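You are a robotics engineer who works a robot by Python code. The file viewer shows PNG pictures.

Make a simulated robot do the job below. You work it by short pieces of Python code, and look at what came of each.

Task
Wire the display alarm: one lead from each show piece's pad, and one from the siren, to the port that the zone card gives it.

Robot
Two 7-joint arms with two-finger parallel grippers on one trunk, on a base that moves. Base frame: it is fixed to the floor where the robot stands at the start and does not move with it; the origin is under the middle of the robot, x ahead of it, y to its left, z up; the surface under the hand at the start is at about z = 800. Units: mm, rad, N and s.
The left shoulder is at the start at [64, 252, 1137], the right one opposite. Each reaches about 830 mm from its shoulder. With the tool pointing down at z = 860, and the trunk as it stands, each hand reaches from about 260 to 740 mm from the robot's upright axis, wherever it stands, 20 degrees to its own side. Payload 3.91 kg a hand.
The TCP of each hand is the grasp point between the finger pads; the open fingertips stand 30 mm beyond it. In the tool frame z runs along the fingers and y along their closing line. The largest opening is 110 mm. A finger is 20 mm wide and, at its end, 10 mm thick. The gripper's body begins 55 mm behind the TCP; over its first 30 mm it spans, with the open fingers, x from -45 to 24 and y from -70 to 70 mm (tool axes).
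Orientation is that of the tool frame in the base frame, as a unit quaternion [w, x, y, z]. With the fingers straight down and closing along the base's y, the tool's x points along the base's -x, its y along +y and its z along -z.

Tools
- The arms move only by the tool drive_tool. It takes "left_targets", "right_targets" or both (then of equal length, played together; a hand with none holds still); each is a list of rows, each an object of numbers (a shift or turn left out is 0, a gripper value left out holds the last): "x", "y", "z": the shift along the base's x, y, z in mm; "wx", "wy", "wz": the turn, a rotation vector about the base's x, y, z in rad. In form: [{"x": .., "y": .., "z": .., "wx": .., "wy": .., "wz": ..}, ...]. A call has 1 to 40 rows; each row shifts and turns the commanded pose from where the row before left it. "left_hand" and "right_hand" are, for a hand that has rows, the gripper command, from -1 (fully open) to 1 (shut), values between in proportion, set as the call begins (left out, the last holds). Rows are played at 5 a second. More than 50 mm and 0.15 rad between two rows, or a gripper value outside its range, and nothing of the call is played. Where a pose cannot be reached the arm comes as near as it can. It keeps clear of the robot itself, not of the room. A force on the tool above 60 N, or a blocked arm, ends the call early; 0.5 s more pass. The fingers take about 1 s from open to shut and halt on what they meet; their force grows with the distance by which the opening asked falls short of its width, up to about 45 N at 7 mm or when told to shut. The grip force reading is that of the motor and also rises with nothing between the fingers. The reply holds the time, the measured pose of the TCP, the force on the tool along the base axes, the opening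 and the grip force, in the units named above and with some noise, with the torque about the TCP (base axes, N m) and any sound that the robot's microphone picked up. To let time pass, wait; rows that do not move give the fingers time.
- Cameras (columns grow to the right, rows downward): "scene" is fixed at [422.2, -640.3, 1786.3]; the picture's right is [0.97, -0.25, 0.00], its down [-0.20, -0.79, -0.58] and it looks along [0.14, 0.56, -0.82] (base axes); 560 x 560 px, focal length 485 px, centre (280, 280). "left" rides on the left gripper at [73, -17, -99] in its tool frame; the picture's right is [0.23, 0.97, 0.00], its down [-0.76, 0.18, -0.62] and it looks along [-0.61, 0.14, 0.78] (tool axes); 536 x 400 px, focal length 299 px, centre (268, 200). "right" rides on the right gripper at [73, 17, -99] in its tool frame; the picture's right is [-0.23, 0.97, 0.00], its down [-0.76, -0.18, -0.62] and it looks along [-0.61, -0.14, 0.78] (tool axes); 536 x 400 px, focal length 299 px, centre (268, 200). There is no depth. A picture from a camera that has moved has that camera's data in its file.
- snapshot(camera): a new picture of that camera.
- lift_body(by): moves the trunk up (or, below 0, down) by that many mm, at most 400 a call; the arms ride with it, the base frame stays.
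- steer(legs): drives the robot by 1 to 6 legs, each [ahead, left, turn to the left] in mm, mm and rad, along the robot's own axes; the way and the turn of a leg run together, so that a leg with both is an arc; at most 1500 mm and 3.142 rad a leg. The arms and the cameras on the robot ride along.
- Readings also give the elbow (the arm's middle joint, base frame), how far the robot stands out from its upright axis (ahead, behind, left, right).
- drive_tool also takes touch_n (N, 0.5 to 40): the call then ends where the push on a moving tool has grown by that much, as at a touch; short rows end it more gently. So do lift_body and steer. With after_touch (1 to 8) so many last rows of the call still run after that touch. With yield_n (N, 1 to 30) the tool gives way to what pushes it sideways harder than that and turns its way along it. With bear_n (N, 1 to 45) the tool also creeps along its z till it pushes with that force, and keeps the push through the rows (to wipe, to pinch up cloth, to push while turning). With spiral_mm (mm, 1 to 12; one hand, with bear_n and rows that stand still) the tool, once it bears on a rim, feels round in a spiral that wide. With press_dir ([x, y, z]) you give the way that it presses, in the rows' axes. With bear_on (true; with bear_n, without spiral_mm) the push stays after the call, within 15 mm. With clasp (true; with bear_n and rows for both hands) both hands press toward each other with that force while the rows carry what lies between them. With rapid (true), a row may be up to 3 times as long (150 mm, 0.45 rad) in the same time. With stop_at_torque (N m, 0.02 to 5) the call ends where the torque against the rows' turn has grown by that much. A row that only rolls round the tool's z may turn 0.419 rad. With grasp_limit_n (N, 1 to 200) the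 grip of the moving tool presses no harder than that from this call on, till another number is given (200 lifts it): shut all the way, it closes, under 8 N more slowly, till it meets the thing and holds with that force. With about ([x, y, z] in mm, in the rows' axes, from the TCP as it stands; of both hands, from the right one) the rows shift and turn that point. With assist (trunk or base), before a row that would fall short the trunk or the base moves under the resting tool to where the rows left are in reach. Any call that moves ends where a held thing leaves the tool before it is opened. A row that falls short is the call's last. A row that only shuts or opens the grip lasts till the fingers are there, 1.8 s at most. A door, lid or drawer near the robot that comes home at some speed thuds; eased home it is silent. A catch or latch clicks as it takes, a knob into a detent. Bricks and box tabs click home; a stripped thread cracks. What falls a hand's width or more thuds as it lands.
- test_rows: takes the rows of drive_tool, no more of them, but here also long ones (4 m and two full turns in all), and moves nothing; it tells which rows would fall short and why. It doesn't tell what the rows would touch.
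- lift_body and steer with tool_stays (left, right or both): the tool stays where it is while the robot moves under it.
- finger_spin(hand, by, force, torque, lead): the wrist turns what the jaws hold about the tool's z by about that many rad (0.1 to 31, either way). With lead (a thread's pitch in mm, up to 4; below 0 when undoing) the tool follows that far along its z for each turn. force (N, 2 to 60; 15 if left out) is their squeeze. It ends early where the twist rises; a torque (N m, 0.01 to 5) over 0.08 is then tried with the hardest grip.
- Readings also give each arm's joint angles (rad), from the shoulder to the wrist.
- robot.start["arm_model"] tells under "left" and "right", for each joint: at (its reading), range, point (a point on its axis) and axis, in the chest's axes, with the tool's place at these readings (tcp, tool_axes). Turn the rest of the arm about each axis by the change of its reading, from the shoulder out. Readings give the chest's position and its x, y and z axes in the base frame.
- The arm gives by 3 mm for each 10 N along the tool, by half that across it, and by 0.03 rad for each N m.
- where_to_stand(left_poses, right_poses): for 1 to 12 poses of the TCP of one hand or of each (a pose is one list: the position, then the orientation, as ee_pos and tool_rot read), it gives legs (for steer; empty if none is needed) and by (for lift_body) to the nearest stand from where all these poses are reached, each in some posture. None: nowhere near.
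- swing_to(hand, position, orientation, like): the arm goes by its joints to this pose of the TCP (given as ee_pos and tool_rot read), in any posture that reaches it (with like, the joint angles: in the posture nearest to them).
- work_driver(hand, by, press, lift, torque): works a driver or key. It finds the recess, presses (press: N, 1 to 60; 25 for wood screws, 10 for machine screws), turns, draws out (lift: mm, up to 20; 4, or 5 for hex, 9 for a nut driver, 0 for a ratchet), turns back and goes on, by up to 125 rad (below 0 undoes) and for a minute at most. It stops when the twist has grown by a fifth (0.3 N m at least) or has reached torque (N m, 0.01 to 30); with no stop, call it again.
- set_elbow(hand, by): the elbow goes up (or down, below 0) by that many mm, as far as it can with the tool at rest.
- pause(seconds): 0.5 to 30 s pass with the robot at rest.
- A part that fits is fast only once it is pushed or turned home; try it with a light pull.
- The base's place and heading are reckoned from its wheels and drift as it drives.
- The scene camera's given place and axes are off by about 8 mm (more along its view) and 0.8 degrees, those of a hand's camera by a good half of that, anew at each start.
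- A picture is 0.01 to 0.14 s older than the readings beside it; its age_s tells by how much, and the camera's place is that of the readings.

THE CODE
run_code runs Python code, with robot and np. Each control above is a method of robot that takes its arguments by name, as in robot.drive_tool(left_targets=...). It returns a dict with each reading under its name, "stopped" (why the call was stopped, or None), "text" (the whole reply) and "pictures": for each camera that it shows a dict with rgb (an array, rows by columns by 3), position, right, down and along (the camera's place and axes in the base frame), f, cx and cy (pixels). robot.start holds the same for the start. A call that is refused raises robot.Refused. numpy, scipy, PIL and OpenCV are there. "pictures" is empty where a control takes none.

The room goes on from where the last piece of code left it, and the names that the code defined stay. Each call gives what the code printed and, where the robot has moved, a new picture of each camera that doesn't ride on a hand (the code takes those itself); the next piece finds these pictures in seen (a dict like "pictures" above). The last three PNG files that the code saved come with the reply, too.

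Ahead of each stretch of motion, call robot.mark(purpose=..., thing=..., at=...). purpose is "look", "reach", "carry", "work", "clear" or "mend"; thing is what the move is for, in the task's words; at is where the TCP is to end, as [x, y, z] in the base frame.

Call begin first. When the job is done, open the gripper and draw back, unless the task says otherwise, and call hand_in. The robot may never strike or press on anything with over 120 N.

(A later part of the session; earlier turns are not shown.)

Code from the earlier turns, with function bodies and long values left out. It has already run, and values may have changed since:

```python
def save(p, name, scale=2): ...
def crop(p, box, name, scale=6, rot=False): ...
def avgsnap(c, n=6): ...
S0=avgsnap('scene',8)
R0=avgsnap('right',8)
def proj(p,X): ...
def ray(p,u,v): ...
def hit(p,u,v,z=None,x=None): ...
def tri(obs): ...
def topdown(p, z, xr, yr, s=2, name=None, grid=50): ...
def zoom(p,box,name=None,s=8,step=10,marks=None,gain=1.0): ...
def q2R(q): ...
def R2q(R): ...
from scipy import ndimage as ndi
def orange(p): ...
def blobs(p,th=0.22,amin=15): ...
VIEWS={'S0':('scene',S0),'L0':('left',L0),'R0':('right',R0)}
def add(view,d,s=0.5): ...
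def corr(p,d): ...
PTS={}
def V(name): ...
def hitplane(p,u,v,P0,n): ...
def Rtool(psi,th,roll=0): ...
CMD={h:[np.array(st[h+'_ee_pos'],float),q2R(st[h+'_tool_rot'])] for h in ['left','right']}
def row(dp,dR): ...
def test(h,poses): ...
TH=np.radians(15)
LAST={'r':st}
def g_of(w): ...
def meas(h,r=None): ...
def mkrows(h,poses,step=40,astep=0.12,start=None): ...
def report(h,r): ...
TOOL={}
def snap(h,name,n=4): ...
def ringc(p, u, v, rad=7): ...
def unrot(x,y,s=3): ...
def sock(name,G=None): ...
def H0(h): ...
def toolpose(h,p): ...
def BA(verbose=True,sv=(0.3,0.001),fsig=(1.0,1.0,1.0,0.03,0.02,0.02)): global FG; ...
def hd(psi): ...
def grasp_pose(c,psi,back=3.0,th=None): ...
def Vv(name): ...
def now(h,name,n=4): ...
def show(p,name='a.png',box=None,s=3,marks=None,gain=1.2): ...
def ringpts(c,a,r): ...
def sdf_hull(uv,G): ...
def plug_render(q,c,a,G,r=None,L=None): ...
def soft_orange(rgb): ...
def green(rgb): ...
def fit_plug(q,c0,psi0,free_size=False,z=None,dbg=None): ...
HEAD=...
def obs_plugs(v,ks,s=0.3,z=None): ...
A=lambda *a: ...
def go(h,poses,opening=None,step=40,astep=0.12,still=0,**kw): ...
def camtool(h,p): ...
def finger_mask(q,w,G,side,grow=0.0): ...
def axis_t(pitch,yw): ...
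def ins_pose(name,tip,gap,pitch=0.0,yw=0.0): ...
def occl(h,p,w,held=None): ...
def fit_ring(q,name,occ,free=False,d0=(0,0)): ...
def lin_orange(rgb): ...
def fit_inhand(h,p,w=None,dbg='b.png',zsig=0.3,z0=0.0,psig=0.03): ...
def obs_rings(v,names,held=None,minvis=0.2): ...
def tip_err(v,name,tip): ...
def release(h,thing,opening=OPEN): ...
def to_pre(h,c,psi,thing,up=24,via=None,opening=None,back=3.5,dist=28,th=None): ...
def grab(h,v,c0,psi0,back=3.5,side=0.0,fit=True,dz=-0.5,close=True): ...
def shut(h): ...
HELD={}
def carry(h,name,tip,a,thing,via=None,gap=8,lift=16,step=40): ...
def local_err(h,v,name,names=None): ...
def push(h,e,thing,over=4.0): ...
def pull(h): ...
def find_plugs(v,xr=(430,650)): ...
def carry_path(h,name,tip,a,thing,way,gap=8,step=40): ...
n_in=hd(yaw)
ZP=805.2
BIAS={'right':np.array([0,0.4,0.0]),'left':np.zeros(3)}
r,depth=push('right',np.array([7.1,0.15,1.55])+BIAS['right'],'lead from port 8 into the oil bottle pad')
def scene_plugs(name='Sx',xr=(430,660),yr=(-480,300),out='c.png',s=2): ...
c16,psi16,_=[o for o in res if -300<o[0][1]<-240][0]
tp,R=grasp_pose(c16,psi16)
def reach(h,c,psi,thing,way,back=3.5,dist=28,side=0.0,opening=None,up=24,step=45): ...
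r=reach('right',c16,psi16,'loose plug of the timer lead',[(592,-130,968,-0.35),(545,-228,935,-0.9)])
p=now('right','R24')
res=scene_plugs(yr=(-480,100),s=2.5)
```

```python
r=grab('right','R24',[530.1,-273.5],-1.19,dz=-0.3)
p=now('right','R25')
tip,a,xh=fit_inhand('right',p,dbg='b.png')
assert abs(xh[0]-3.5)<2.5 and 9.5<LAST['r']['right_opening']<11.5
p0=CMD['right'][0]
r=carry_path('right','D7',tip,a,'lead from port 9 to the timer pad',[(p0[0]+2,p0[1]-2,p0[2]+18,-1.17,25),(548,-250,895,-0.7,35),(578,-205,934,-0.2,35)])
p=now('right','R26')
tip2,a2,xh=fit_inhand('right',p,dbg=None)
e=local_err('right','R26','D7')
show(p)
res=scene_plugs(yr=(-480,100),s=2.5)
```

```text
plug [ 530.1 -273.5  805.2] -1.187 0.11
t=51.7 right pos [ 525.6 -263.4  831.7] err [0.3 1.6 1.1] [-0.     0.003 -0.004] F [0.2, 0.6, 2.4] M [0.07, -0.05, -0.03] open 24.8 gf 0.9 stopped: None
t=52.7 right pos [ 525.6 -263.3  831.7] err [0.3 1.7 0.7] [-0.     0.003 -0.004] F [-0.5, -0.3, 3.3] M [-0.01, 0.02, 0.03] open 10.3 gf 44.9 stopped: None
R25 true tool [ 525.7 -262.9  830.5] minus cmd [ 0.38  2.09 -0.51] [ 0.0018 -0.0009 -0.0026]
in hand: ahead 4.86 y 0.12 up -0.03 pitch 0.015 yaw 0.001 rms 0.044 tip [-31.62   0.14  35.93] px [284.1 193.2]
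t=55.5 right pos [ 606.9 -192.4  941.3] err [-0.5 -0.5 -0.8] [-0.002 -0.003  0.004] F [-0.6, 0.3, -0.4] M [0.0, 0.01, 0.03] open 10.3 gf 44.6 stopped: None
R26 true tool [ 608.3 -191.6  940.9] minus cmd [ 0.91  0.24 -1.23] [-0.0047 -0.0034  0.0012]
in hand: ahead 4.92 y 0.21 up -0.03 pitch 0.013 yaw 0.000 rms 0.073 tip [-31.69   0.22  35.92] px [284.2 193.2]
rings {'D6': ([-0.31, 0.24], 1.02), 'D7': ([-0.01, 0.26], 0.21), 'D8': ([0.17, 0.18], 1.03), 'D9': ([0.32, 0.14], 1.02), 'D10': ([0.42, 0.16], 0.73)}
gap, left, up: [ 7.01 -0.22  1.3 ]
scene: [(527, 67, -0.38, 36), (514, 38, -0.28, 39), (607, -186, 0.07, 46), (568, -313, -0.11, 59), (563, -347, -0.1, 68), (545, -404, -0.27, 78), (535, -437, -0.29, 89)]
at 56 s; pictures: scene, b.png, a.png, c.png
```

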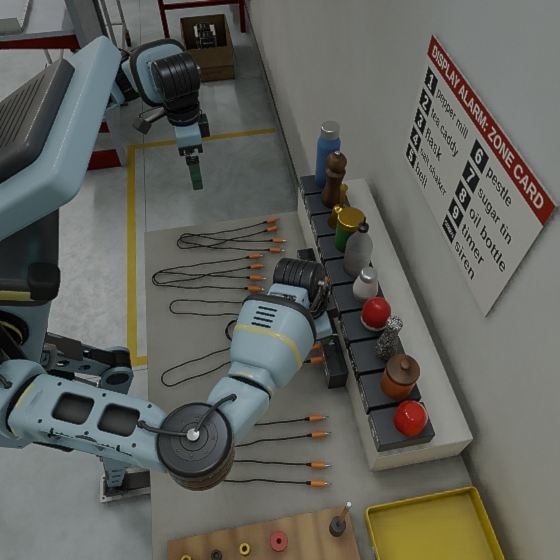

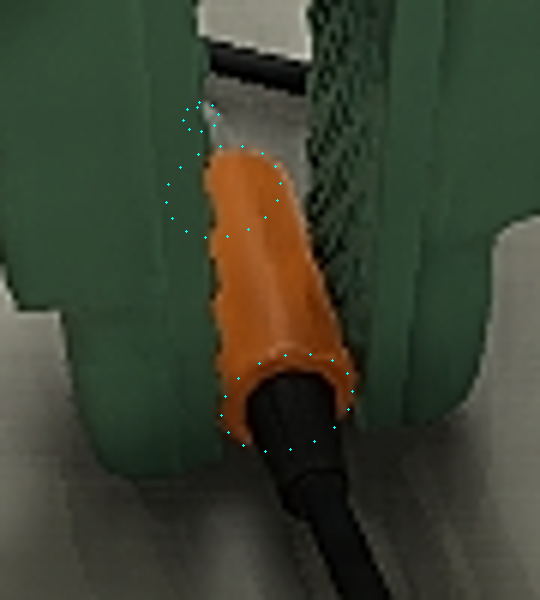

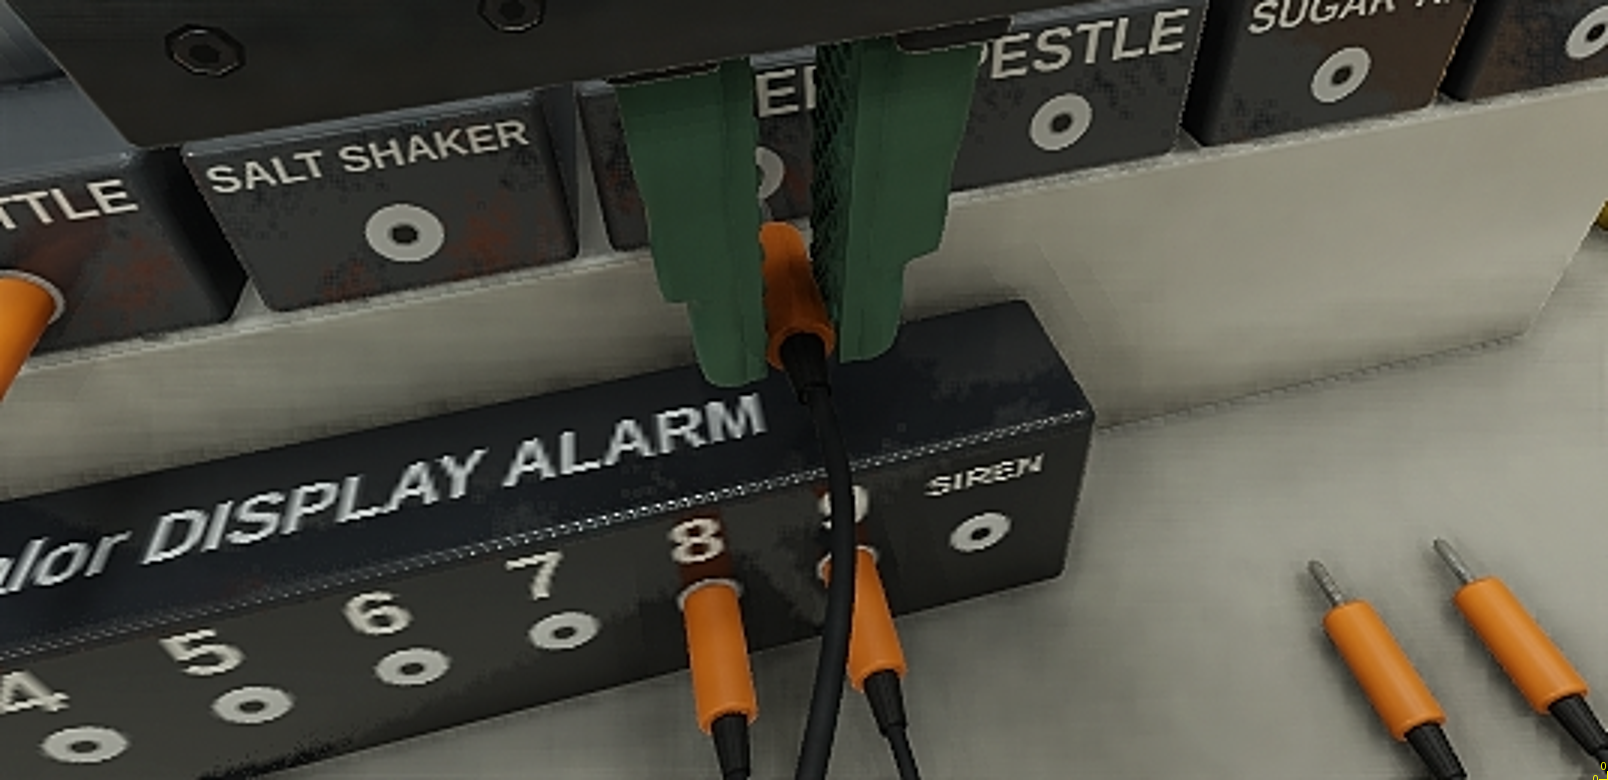

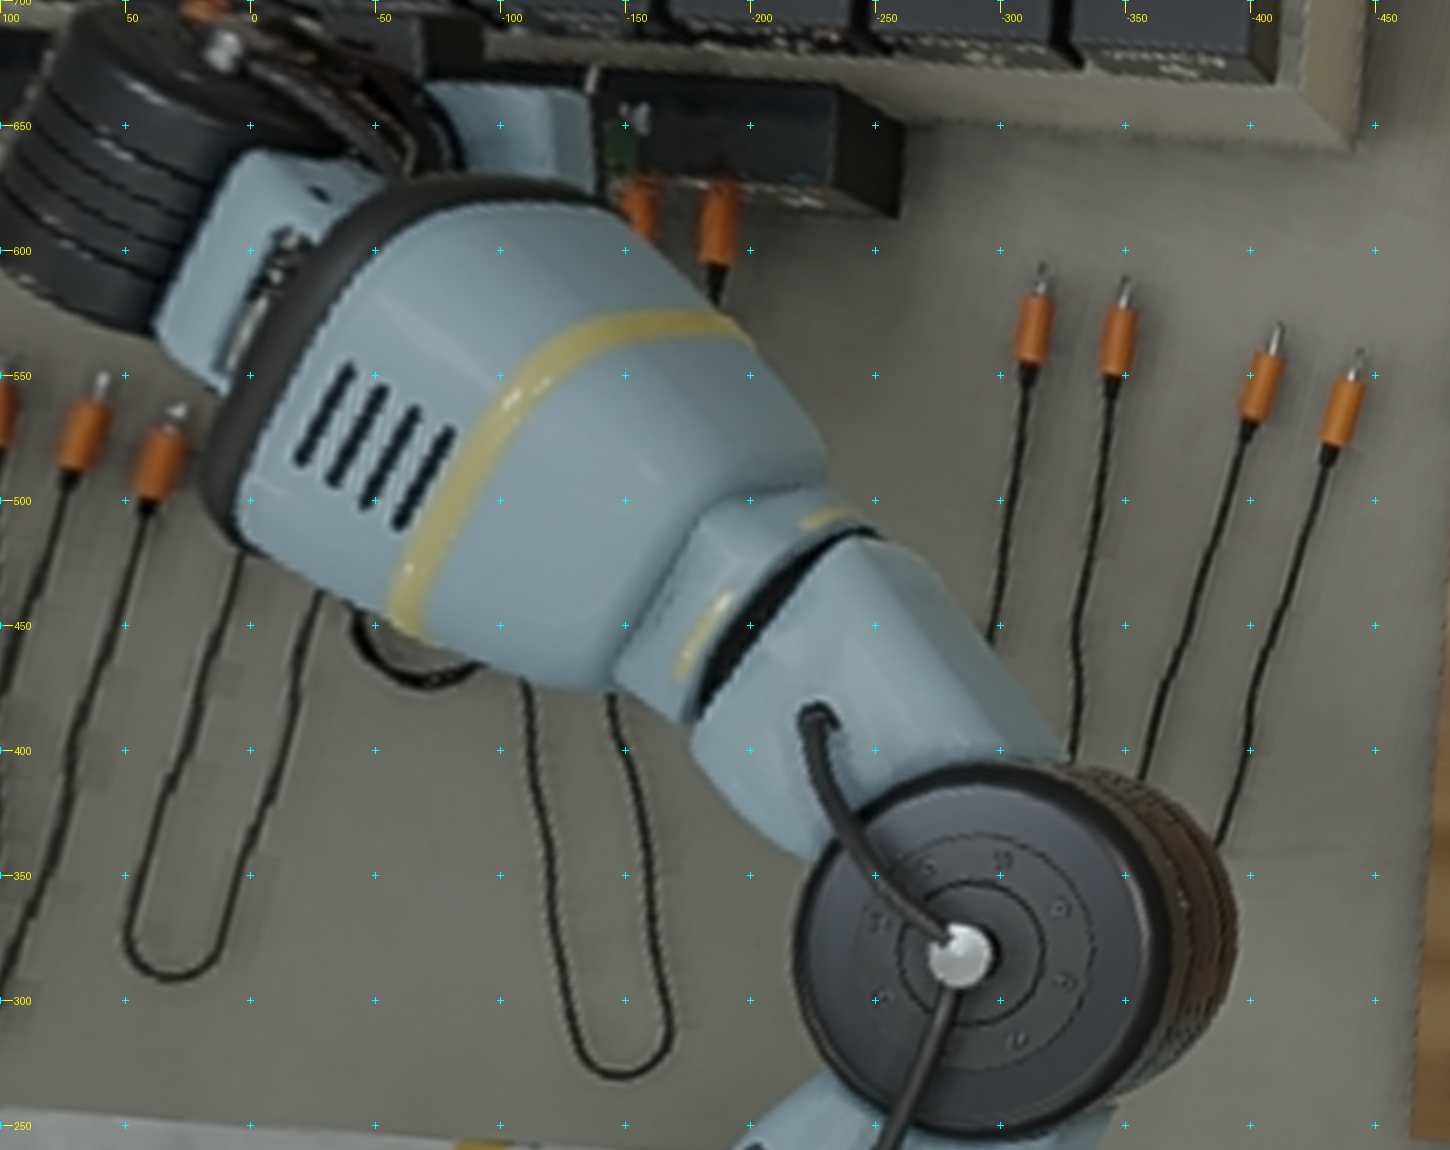

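```python
def refine(h,v,e):
    cam=TOOL[v][0]; dx=((CMD[h][0]+meas(h)[0]+cam)/3-cam)@n_in
    e2=e+np.array([-dx,0,0.85*dx])+BIAS[h]; print('use',np.round(e2,2)); return e2
def seat(h,v,e,thing):
    r,depth=push(h,refine(h,v,e),thing)
    ok=depth>12.5 and 'snap' in r['text']
    if ok: pull(h)
    return ok
ok=seat('right','R26',e,'lead from port 9 into the timer pad')
p=now('right','R27'); show(p)
```

```text
use [ 7.77 -0.12  0.36]
t=57.7 right pos [ 630.6 -194.   941.9] err [-3.5 -0.2 -0.4] [-0.003  0.009  0.004] F [-7.3, -0.2, -2.4] M [0.0, 0.27, -0.03] open 10.3 gf 45.0 stopped: None
   >> ['heard: snap']
depth 16.0 True
t=58.4 right pos [ 630.3 -194.   941.5] err [ 0.7 -0.5 -0.8] [-0.006 -0.001  0.003] F [2.4, 1.2, -3.5] M [0.01, 0.07, 0.04] open 10.3 gf 45.1 stopped: None
gave 0.3 pull 2.3
R27 true tool [ 632.  -192.7  942.2] minus cmd [ 2.36  0.77 -0.13] [-0.0035 -0.0022  0.0021]
at 58 s; pictures: scene, a.png
```

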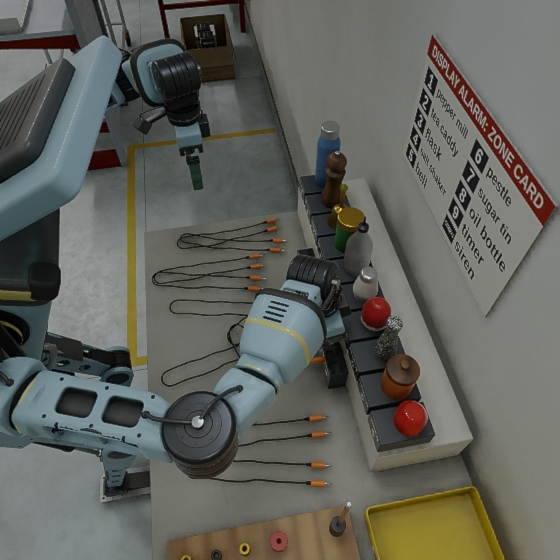

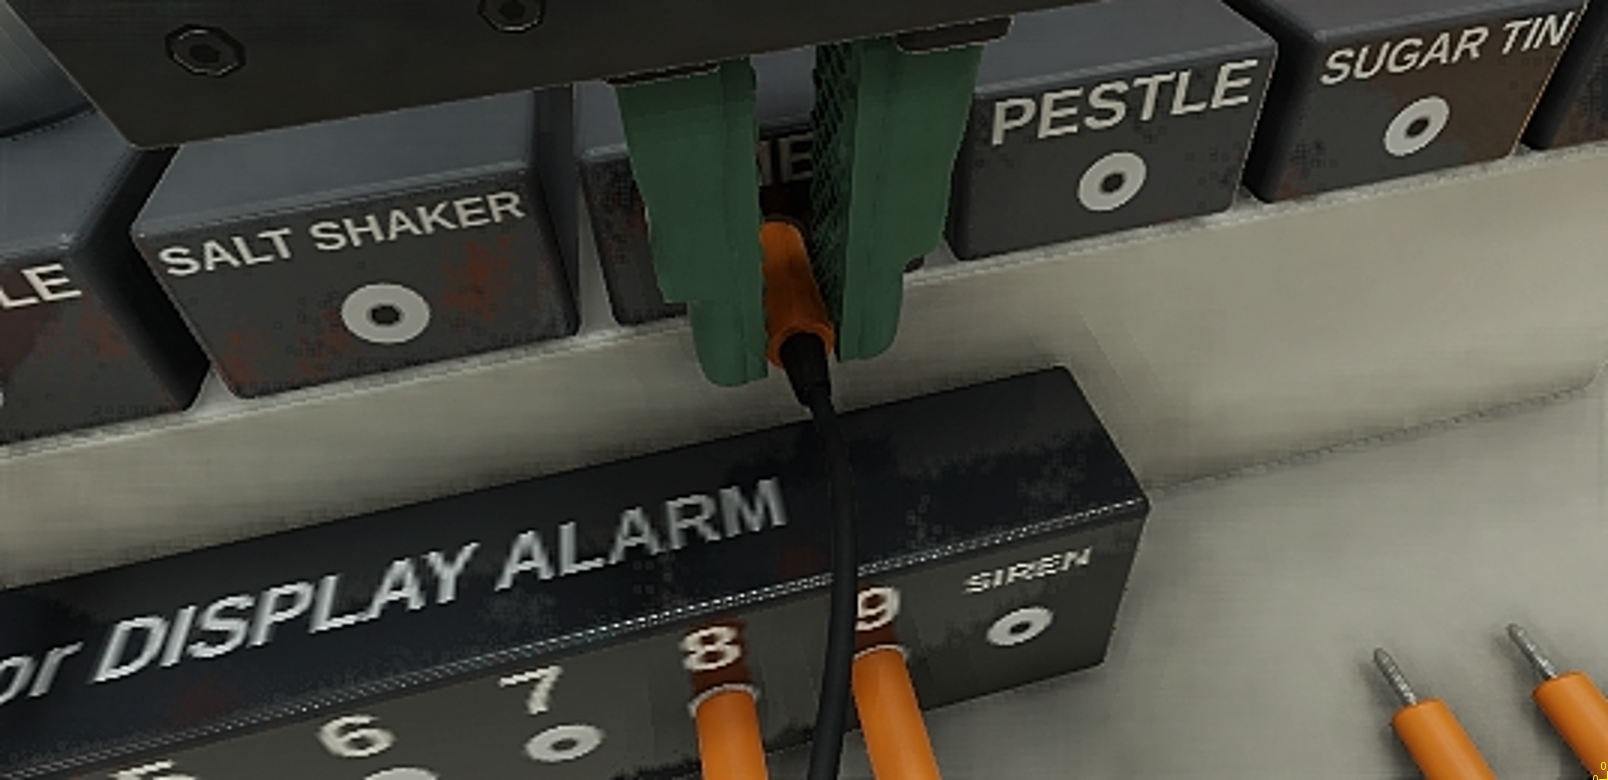

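```python
BIAS['right']=np.array([0.6,0.1,-0.8])
a=zoom(S0,(260,485,380,560),s=8,gain=1.3); b=zoom(R0,(20,140,140,235),s=8,gain=1.2); c=zoom(VIEWS['R1'][1],(0,220,120,315),s=8,gain=1.2)
a.save('a.png'); b.save('b.png'); c.save('c.png')
```

```text
at 58 s; pictures: a.png, b.png, c.png
```

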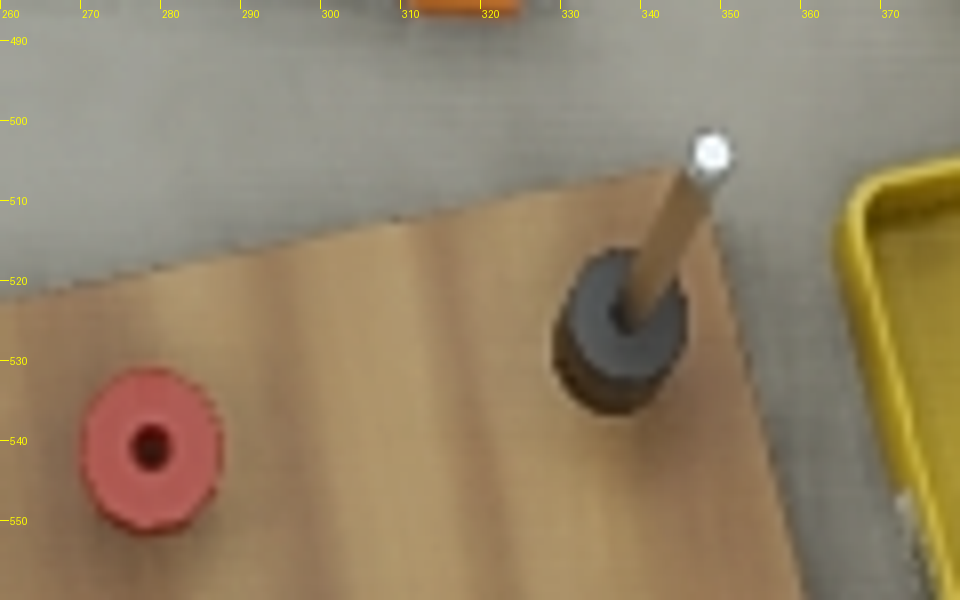

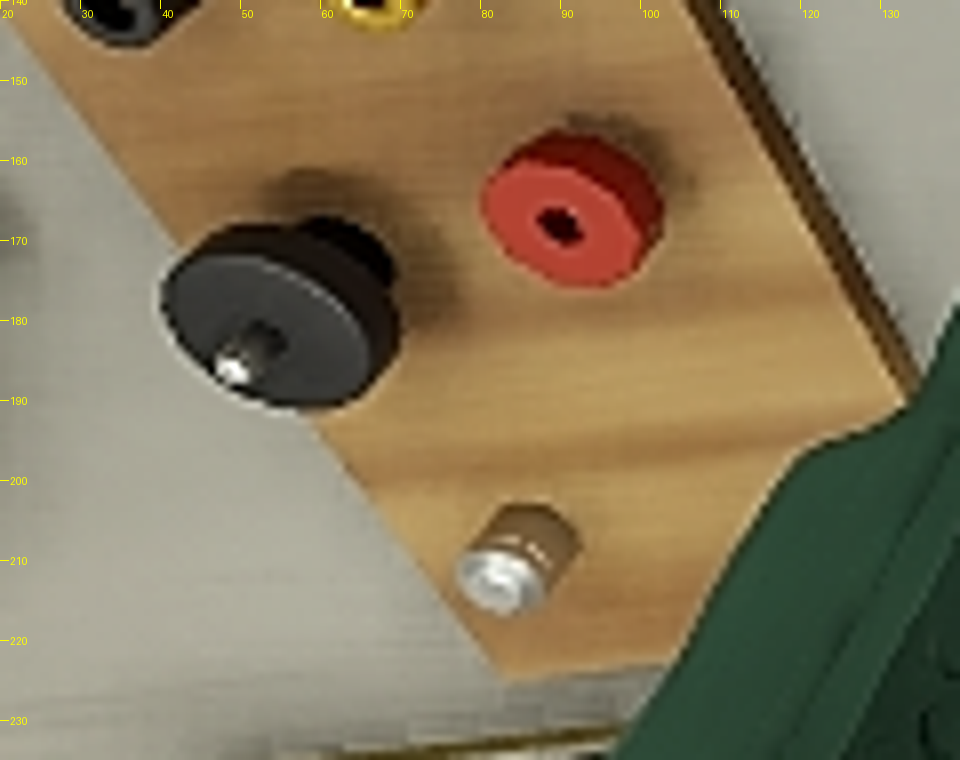

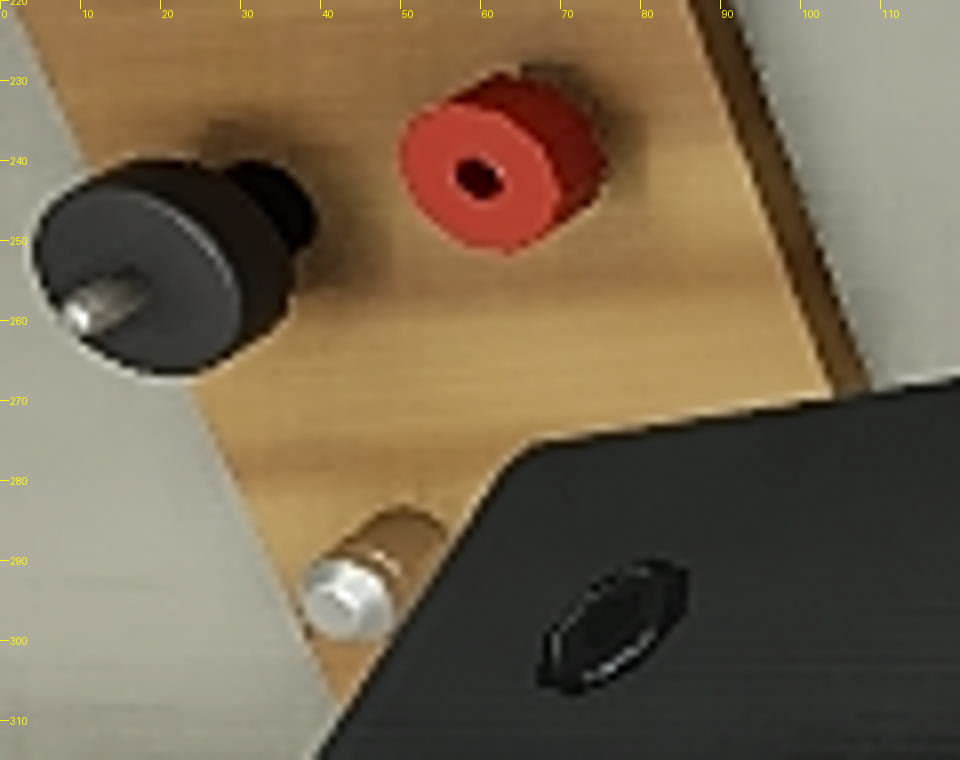

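```python
Xb,err=tri([(V('S0'),338,524),(Vv('R2'),536-1528/3,400-712/3)]); print('cyl top',Xb,err)
S=V('S0')
for z in (880,900,920,940,960,980): print(z,np.round(hit(S,349,504,z=z),0))
release('right','lead in the timer pad')
r=reach('right',PTS['P19']*[1,1,0]+[0,0,ZP],HEAD['P19'],'lead for the siren',[(585,-250,962,-0.1),(540,-360,925,-0.25)])
p=now('right','R28')
find_plugs('R28'); show(p)
Sx=snap('scene','Sx',8); zoom(Sx,(150,250,370,420),'c.png',s=7,gain=1.4)
```

```text
cyl top [ 543.5265479  -519.07265959  853.04964195] [array([-0.1,  0.1]), array([0.2, 0.1])]
880 [ 568. -497.  880.]
900 [ 565. -501.  900.]
920 [ 562. -504.  920.]
940 [ 558. -507.  940.]
960 [ 555. -510.  960.]
980 [ 552. -513.  980.]
t=59.4 right pos [ 630.1 -193.5  942.7] err [0.5 0.  0.4] [-0.006 -0.003  0.003] F [-0.2, -0.3, 0.1] M [0.01, 0.01, 0.0] open 25.6 gf 0.1 stopped: None
t=61.7 right pos [ 527.  -398.3  857.3] err [-0.3  0.  -1. ] [-0.007  0.003  0.005] F [0.5, -0.3, -0.3] M [0.02, 0.01, -0.03] open 25.6 gf 0.0 stopped: None
R28 true tool [ 528.2 -397.9  857.6] minus cmd [ 0.89  0.45 -0.72] [-0.0062  0.0027  0.0053]
  [ 567.5 -312.9  805.2] -0.14 rms 0.11 1038
  [ 562.6 -346.7  805.2] -0.14 rms 0.11 832
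  [ 544.7 -403.3  805.2] -0.31 rms 0.11 704
  [ 534.9 -435.9  805.2] -0.3 rms 0.14 470
  [ 521.7 -486.5  805.2] -0.01 rms 0.39 193
  [ 558.6 -509.5  805.2] -0.35 rms 0.4 76
  [ 609.7 -556.9  805.2] -2.15 rms 0.49 559
  [ 601.7 -740.9  805.2] -1.97 rms 0.37 264
  [ 644.2 -833.8  805.2] -1.33 rms 0.44 145
at 62 s; pictures: scene, a.png, c.png
```

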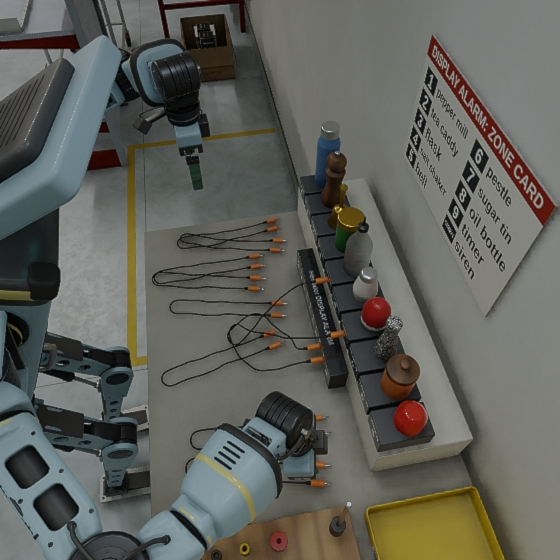

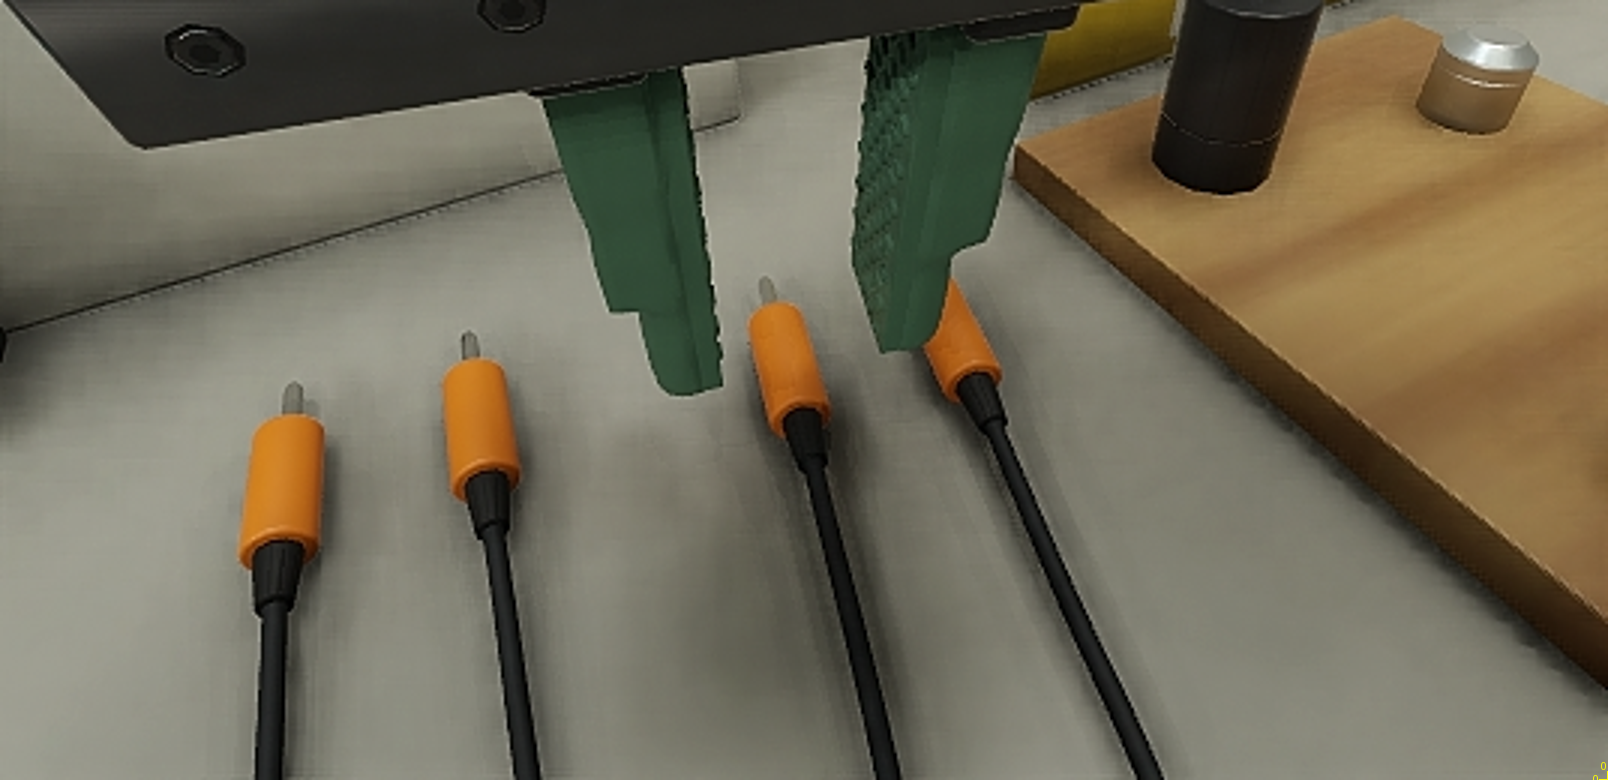

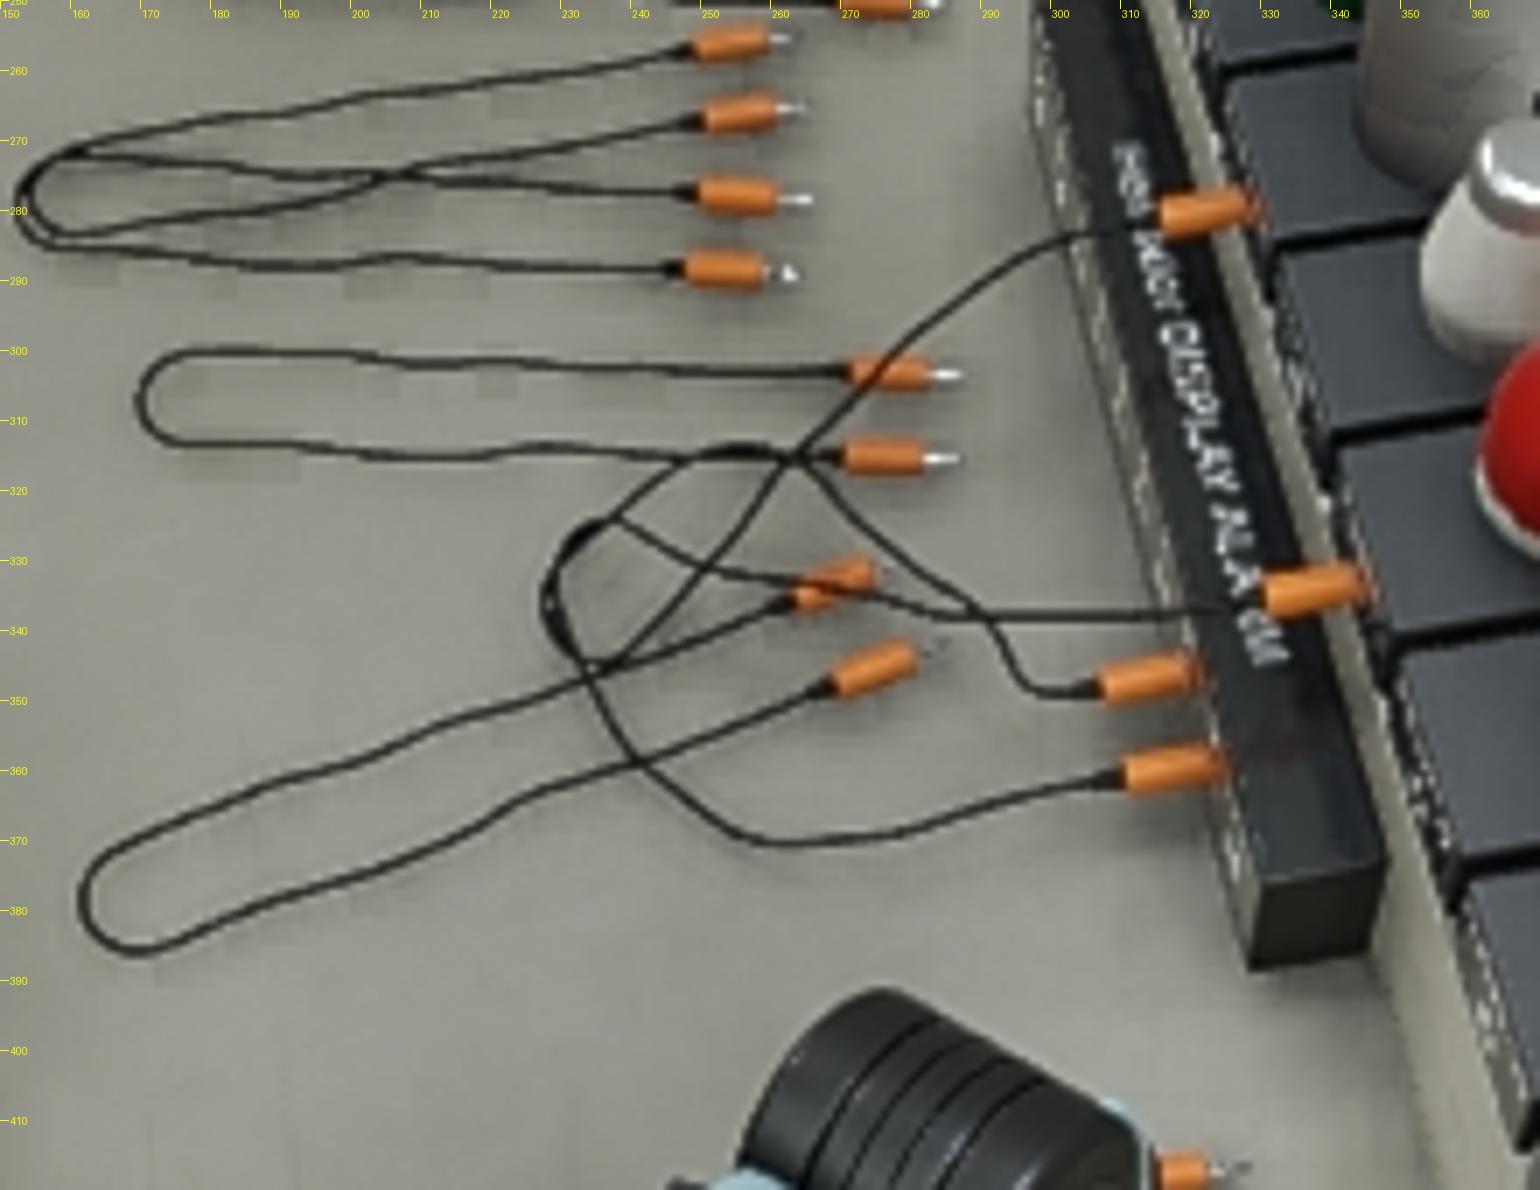

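```python
def take(h,v,c,psi,vn,**kw):
    r=grab(h,v,c,psi,**kw)
    p=now(h,vn); tip,a,xh=fit_inhand(h,p,dbg=None)
    assert -1<xh[0]<7 and 9.5<LAST['r'][h+'_opening']<11.5 and abs(xh[3])<0.08, 'grip off'
    return tip,a
def check(h,vn,name):
    p=now(h,vn); t2,a2,xh=fit_inhand(h,p,dbg=None)
    if np.linalg.norm(t2-HELD[h][0])>1.0: print('!! plug moved in hand',np.round(t2-HELD[h][0],1))
    e=local_err(h,vn,name); show(p); return e
tip,a=take('right','R28',[544.7,-403.3],-0.31,'R29',dz=-0.3)
p0=CMD['right'][0]
r=carry_path('right','B10',tip,a,'lead for the siren to the SIREN port',[(p0[0]+1,p0[1]+1,p0[2]+20,-0.3,25),(538,-345,888,-0.15,35),(545,-280,882,-0.05,35),(550,-236,864,-0.05,35)])
e=check('right','R30','B10')
res=scene_plugs(yr=(-480,100),s=2.5)
```

```text
plug [ 544.7 -403.3  805.2] -0.307 0.11
t=62.5 right pos [ 533.5 -400.1  831. ] err [-0.4  0.5  0.4] [-0.006  0.003  0.002] F [-0.8, -0.4, 0.9] M [0.04, 0.02, 0.0] open 25.6 gf 0.1 stopped: None
t=63.3 right pos [ 532.8 -399.8  831.3] err [-1.1  0.8  0.6] [-0.004  0.001  0.002] F [-0.3, 1.8, 2.2] M [0.03, -0.03, 0.02] open 10.3 gf 45.0 stopped: None
R29 true tool [ 534.1 -400.1  832. ] minus cmd [0.2  0.48 1.33] [-0.0031 -0.0009  0.0016]
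in hand: ahead 4.62 y 0.17 up -0.04 pitch 0.019 yaw 0.001 rms 0.061 tip [-31.36   0.2   35.99] px [284.1 192.7]
t=65.6 right pos [ 565.4 -229.1  859.1] err [0.3 0.5 0.9] [-0.002 -0.001  0.006] F [-0.3, -0.7, 0.8] M [0.01, 0.0, 0.03] open 10.3 gf 45.0 stopped: None
R30 true tool [ 566.3 -228.3  858.3] minus cmd [1.16 1.27 0.05] [-0.0012 -0.002   0.0037]
in hand: ahead 4.57 y 0.19 up -0.04 pitch 0.017 yaw 0.001 rms 0.060 tip [-31.33   0.23  35.93] px [284.1 192.8]
rings {'B7': ([0.59, 0.73], 1.02), 'B10': ([1.19, 0.72], 0.22)}
gap, left, up: [ 6.88 -0.6   0.6 ]
scene: [(527, 67, -0.37, 38), (514, 38, -0.27, 38), (568, -313, -0.12, 60), (563, -347, -0.11, 67), (535, -437, -0.32, 87)]
at 66 s; pictures: scene, a.png, c.png
```

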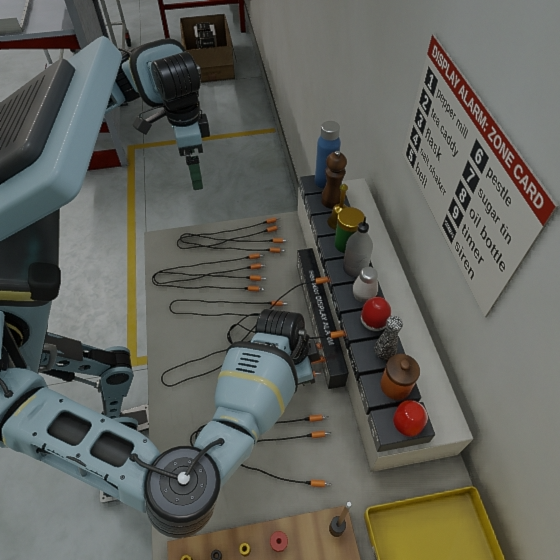

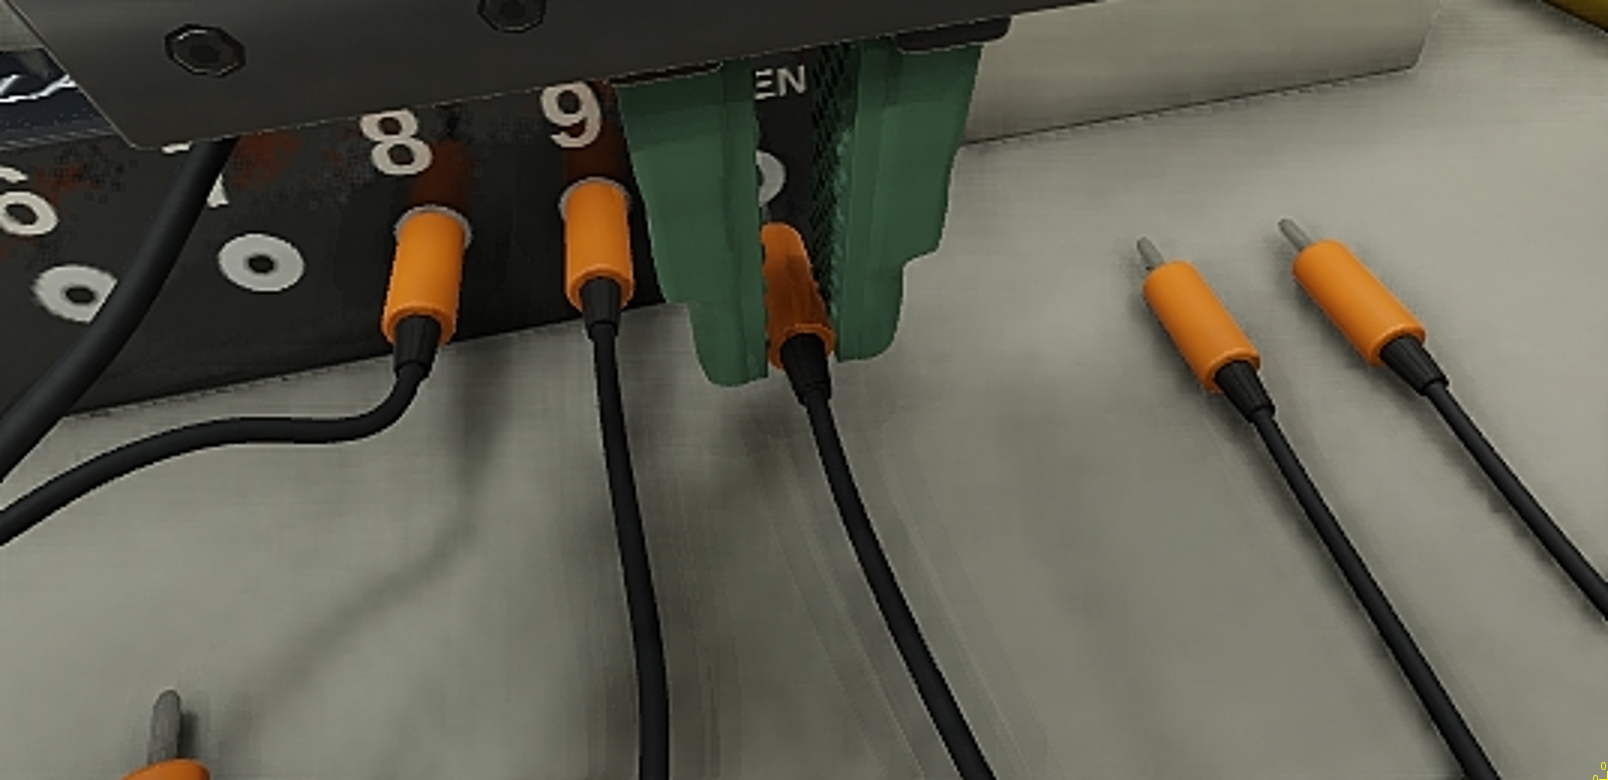

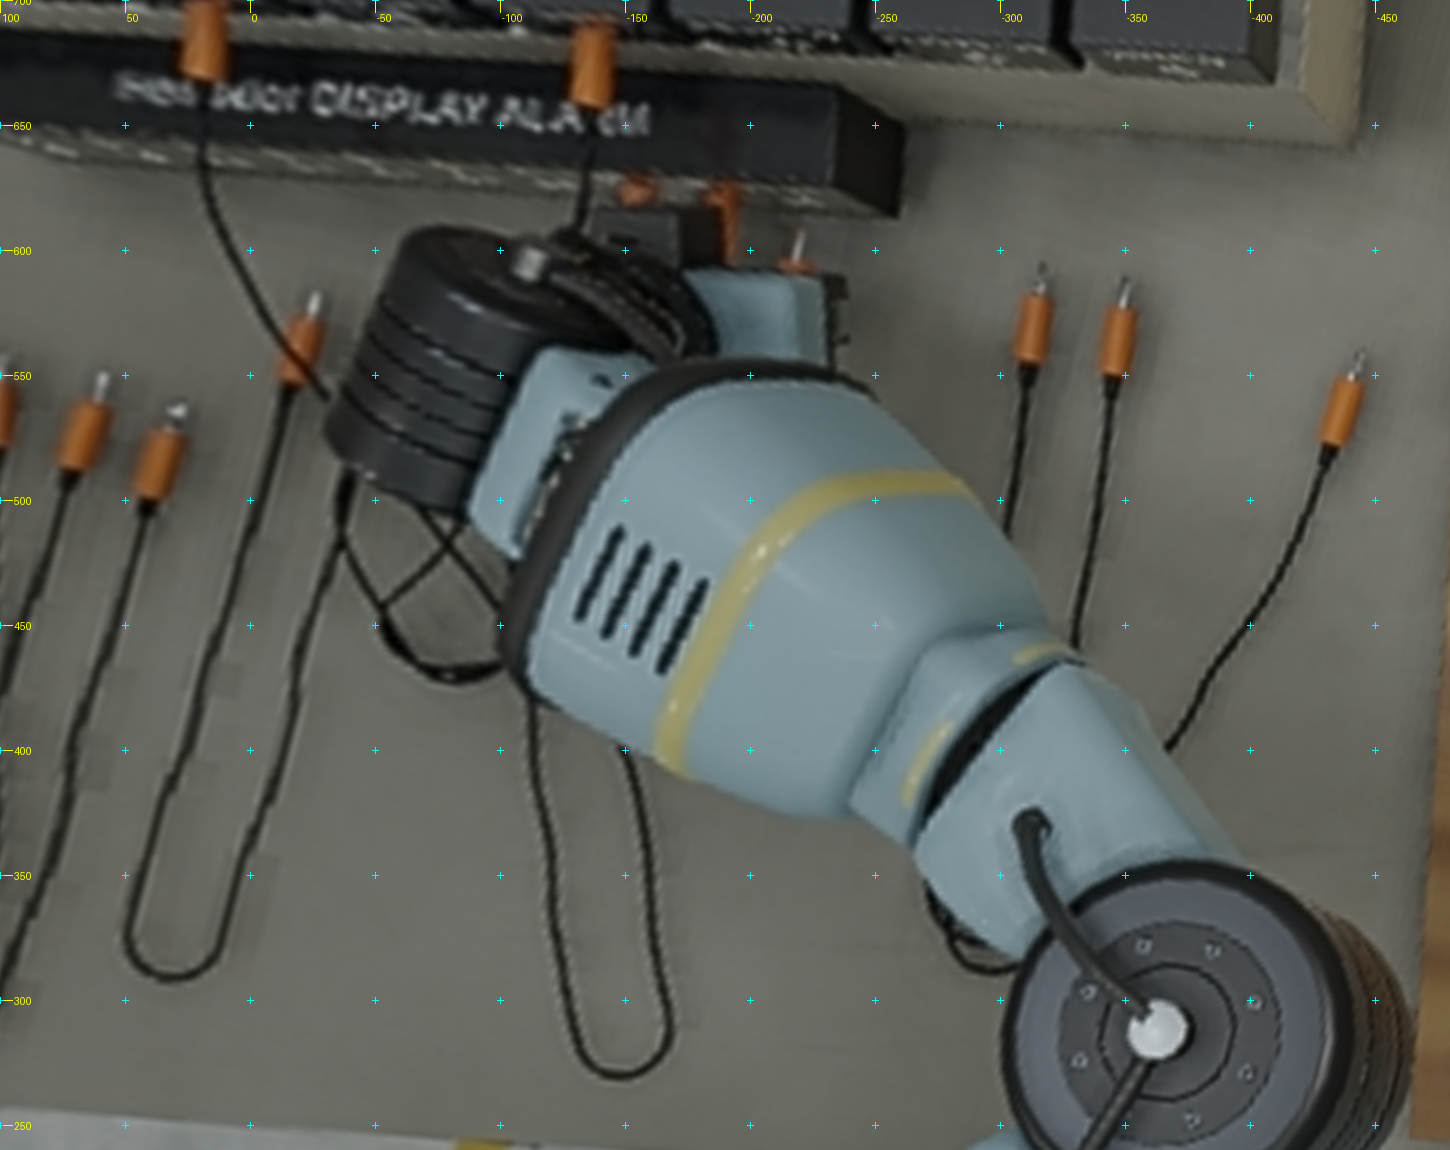

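```python
ok=seat('right','R30',e,'lead for the siren into the SIREN port')
assert ok
p=now('right','R31'); show(p,name='b.png')
res=scene_plugs(out=None)
c20,psi20,_=res[-1]
release('right','lead in the SIREN port')
r=reach('right',c20,psi20,'loose plug of the siren lead',[(555,-300,890,-0.15)])
p=now('right','R32')
find_plugs('R32'); show(p)
Sx=snap('scene','Sx',8); zoom(Sx,(150,270,370,500),'c.png',s=6,gain=1.4)
```

```text
use [ 8.11 -0.5  -0.74]
t=68.2 right pos [ 588.9 -230.9  857.6] err [-3.2  1.   0.3] [0.001 0.011 0.006] F [-9.2, 1.4, 1.9] M [0.03, 0.17, 0.04] open 10.3 gf 45.3 stopped: None
   >> ['heard: snap']
depth 15.5 True
t=68.9 right pos [ 588.7 -230.9  857.1] err [ 1.9  0.7 -0.2] [-0.001 -0.005  0.002] F [4.5, -0.7, -0.8] M [0.01, -0.06, 0.0] open 10.3 gf 44.8 stopped: None
gave 0.2 pull 4.5
R31 true tool [ 588.1 -231.3  855.9] minus cmd [ 1.37  0.24 -1.39] [-0.0005 -0.0066  0.004 ]
scene: [(605, 216, 0.12, 31), (609, 171, -0.22, 26), (595, 143, -0.26, 27), (538, 136, -0.05, 28), (535, 103, -0.06, 30), (527, 67, -0.37, 38), (514, 38, -0.27, 38), (568, -313, -0.15, 60), (563, -347, -0.1, 68), (535, -436, -0.38, 86)]
t=70.1 right pos [ 586.8 -231.   857. ] err [ 0.   0.6 -0.3] [-0.    -0.005  0.006] F [0.6, -0.2, -0.1] M [0.0, 0.0, 0.0] open 25.4 gf 0.1 stopped: None
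t=72.2 right pos [ 519.7 -429.5  858.4] err [0.8 0.1 0.1] [-0.004  0.001  0.003] F [0.9, -0.3, -0.6] M [0.01, 0.01, 0.04] open 25.4 gf 0.0 stopped: None
R32 true tool [ 520.4 -429.6  858.2] minus cmd [ 1.51  0.08 -0.15] [-0.0043  0.0014  0.0017]
  [ 567.7 -313.5  805.2] -0.14 rms 0.12 1434
  [ 562.9 -347.1  805.2] -0.14 rms 0.11 1073
  [ 535.3 -435.9  805.2] -0.38 rms 0.11 717
  [ 624.3 -512.4  805.2] 0.0 rms 0.29 322
  [ 441.  -523.7  805.2] -0.52 rms 0.44 2366
at 72 s; pictures: scene, b.png, a.png, c.png
```

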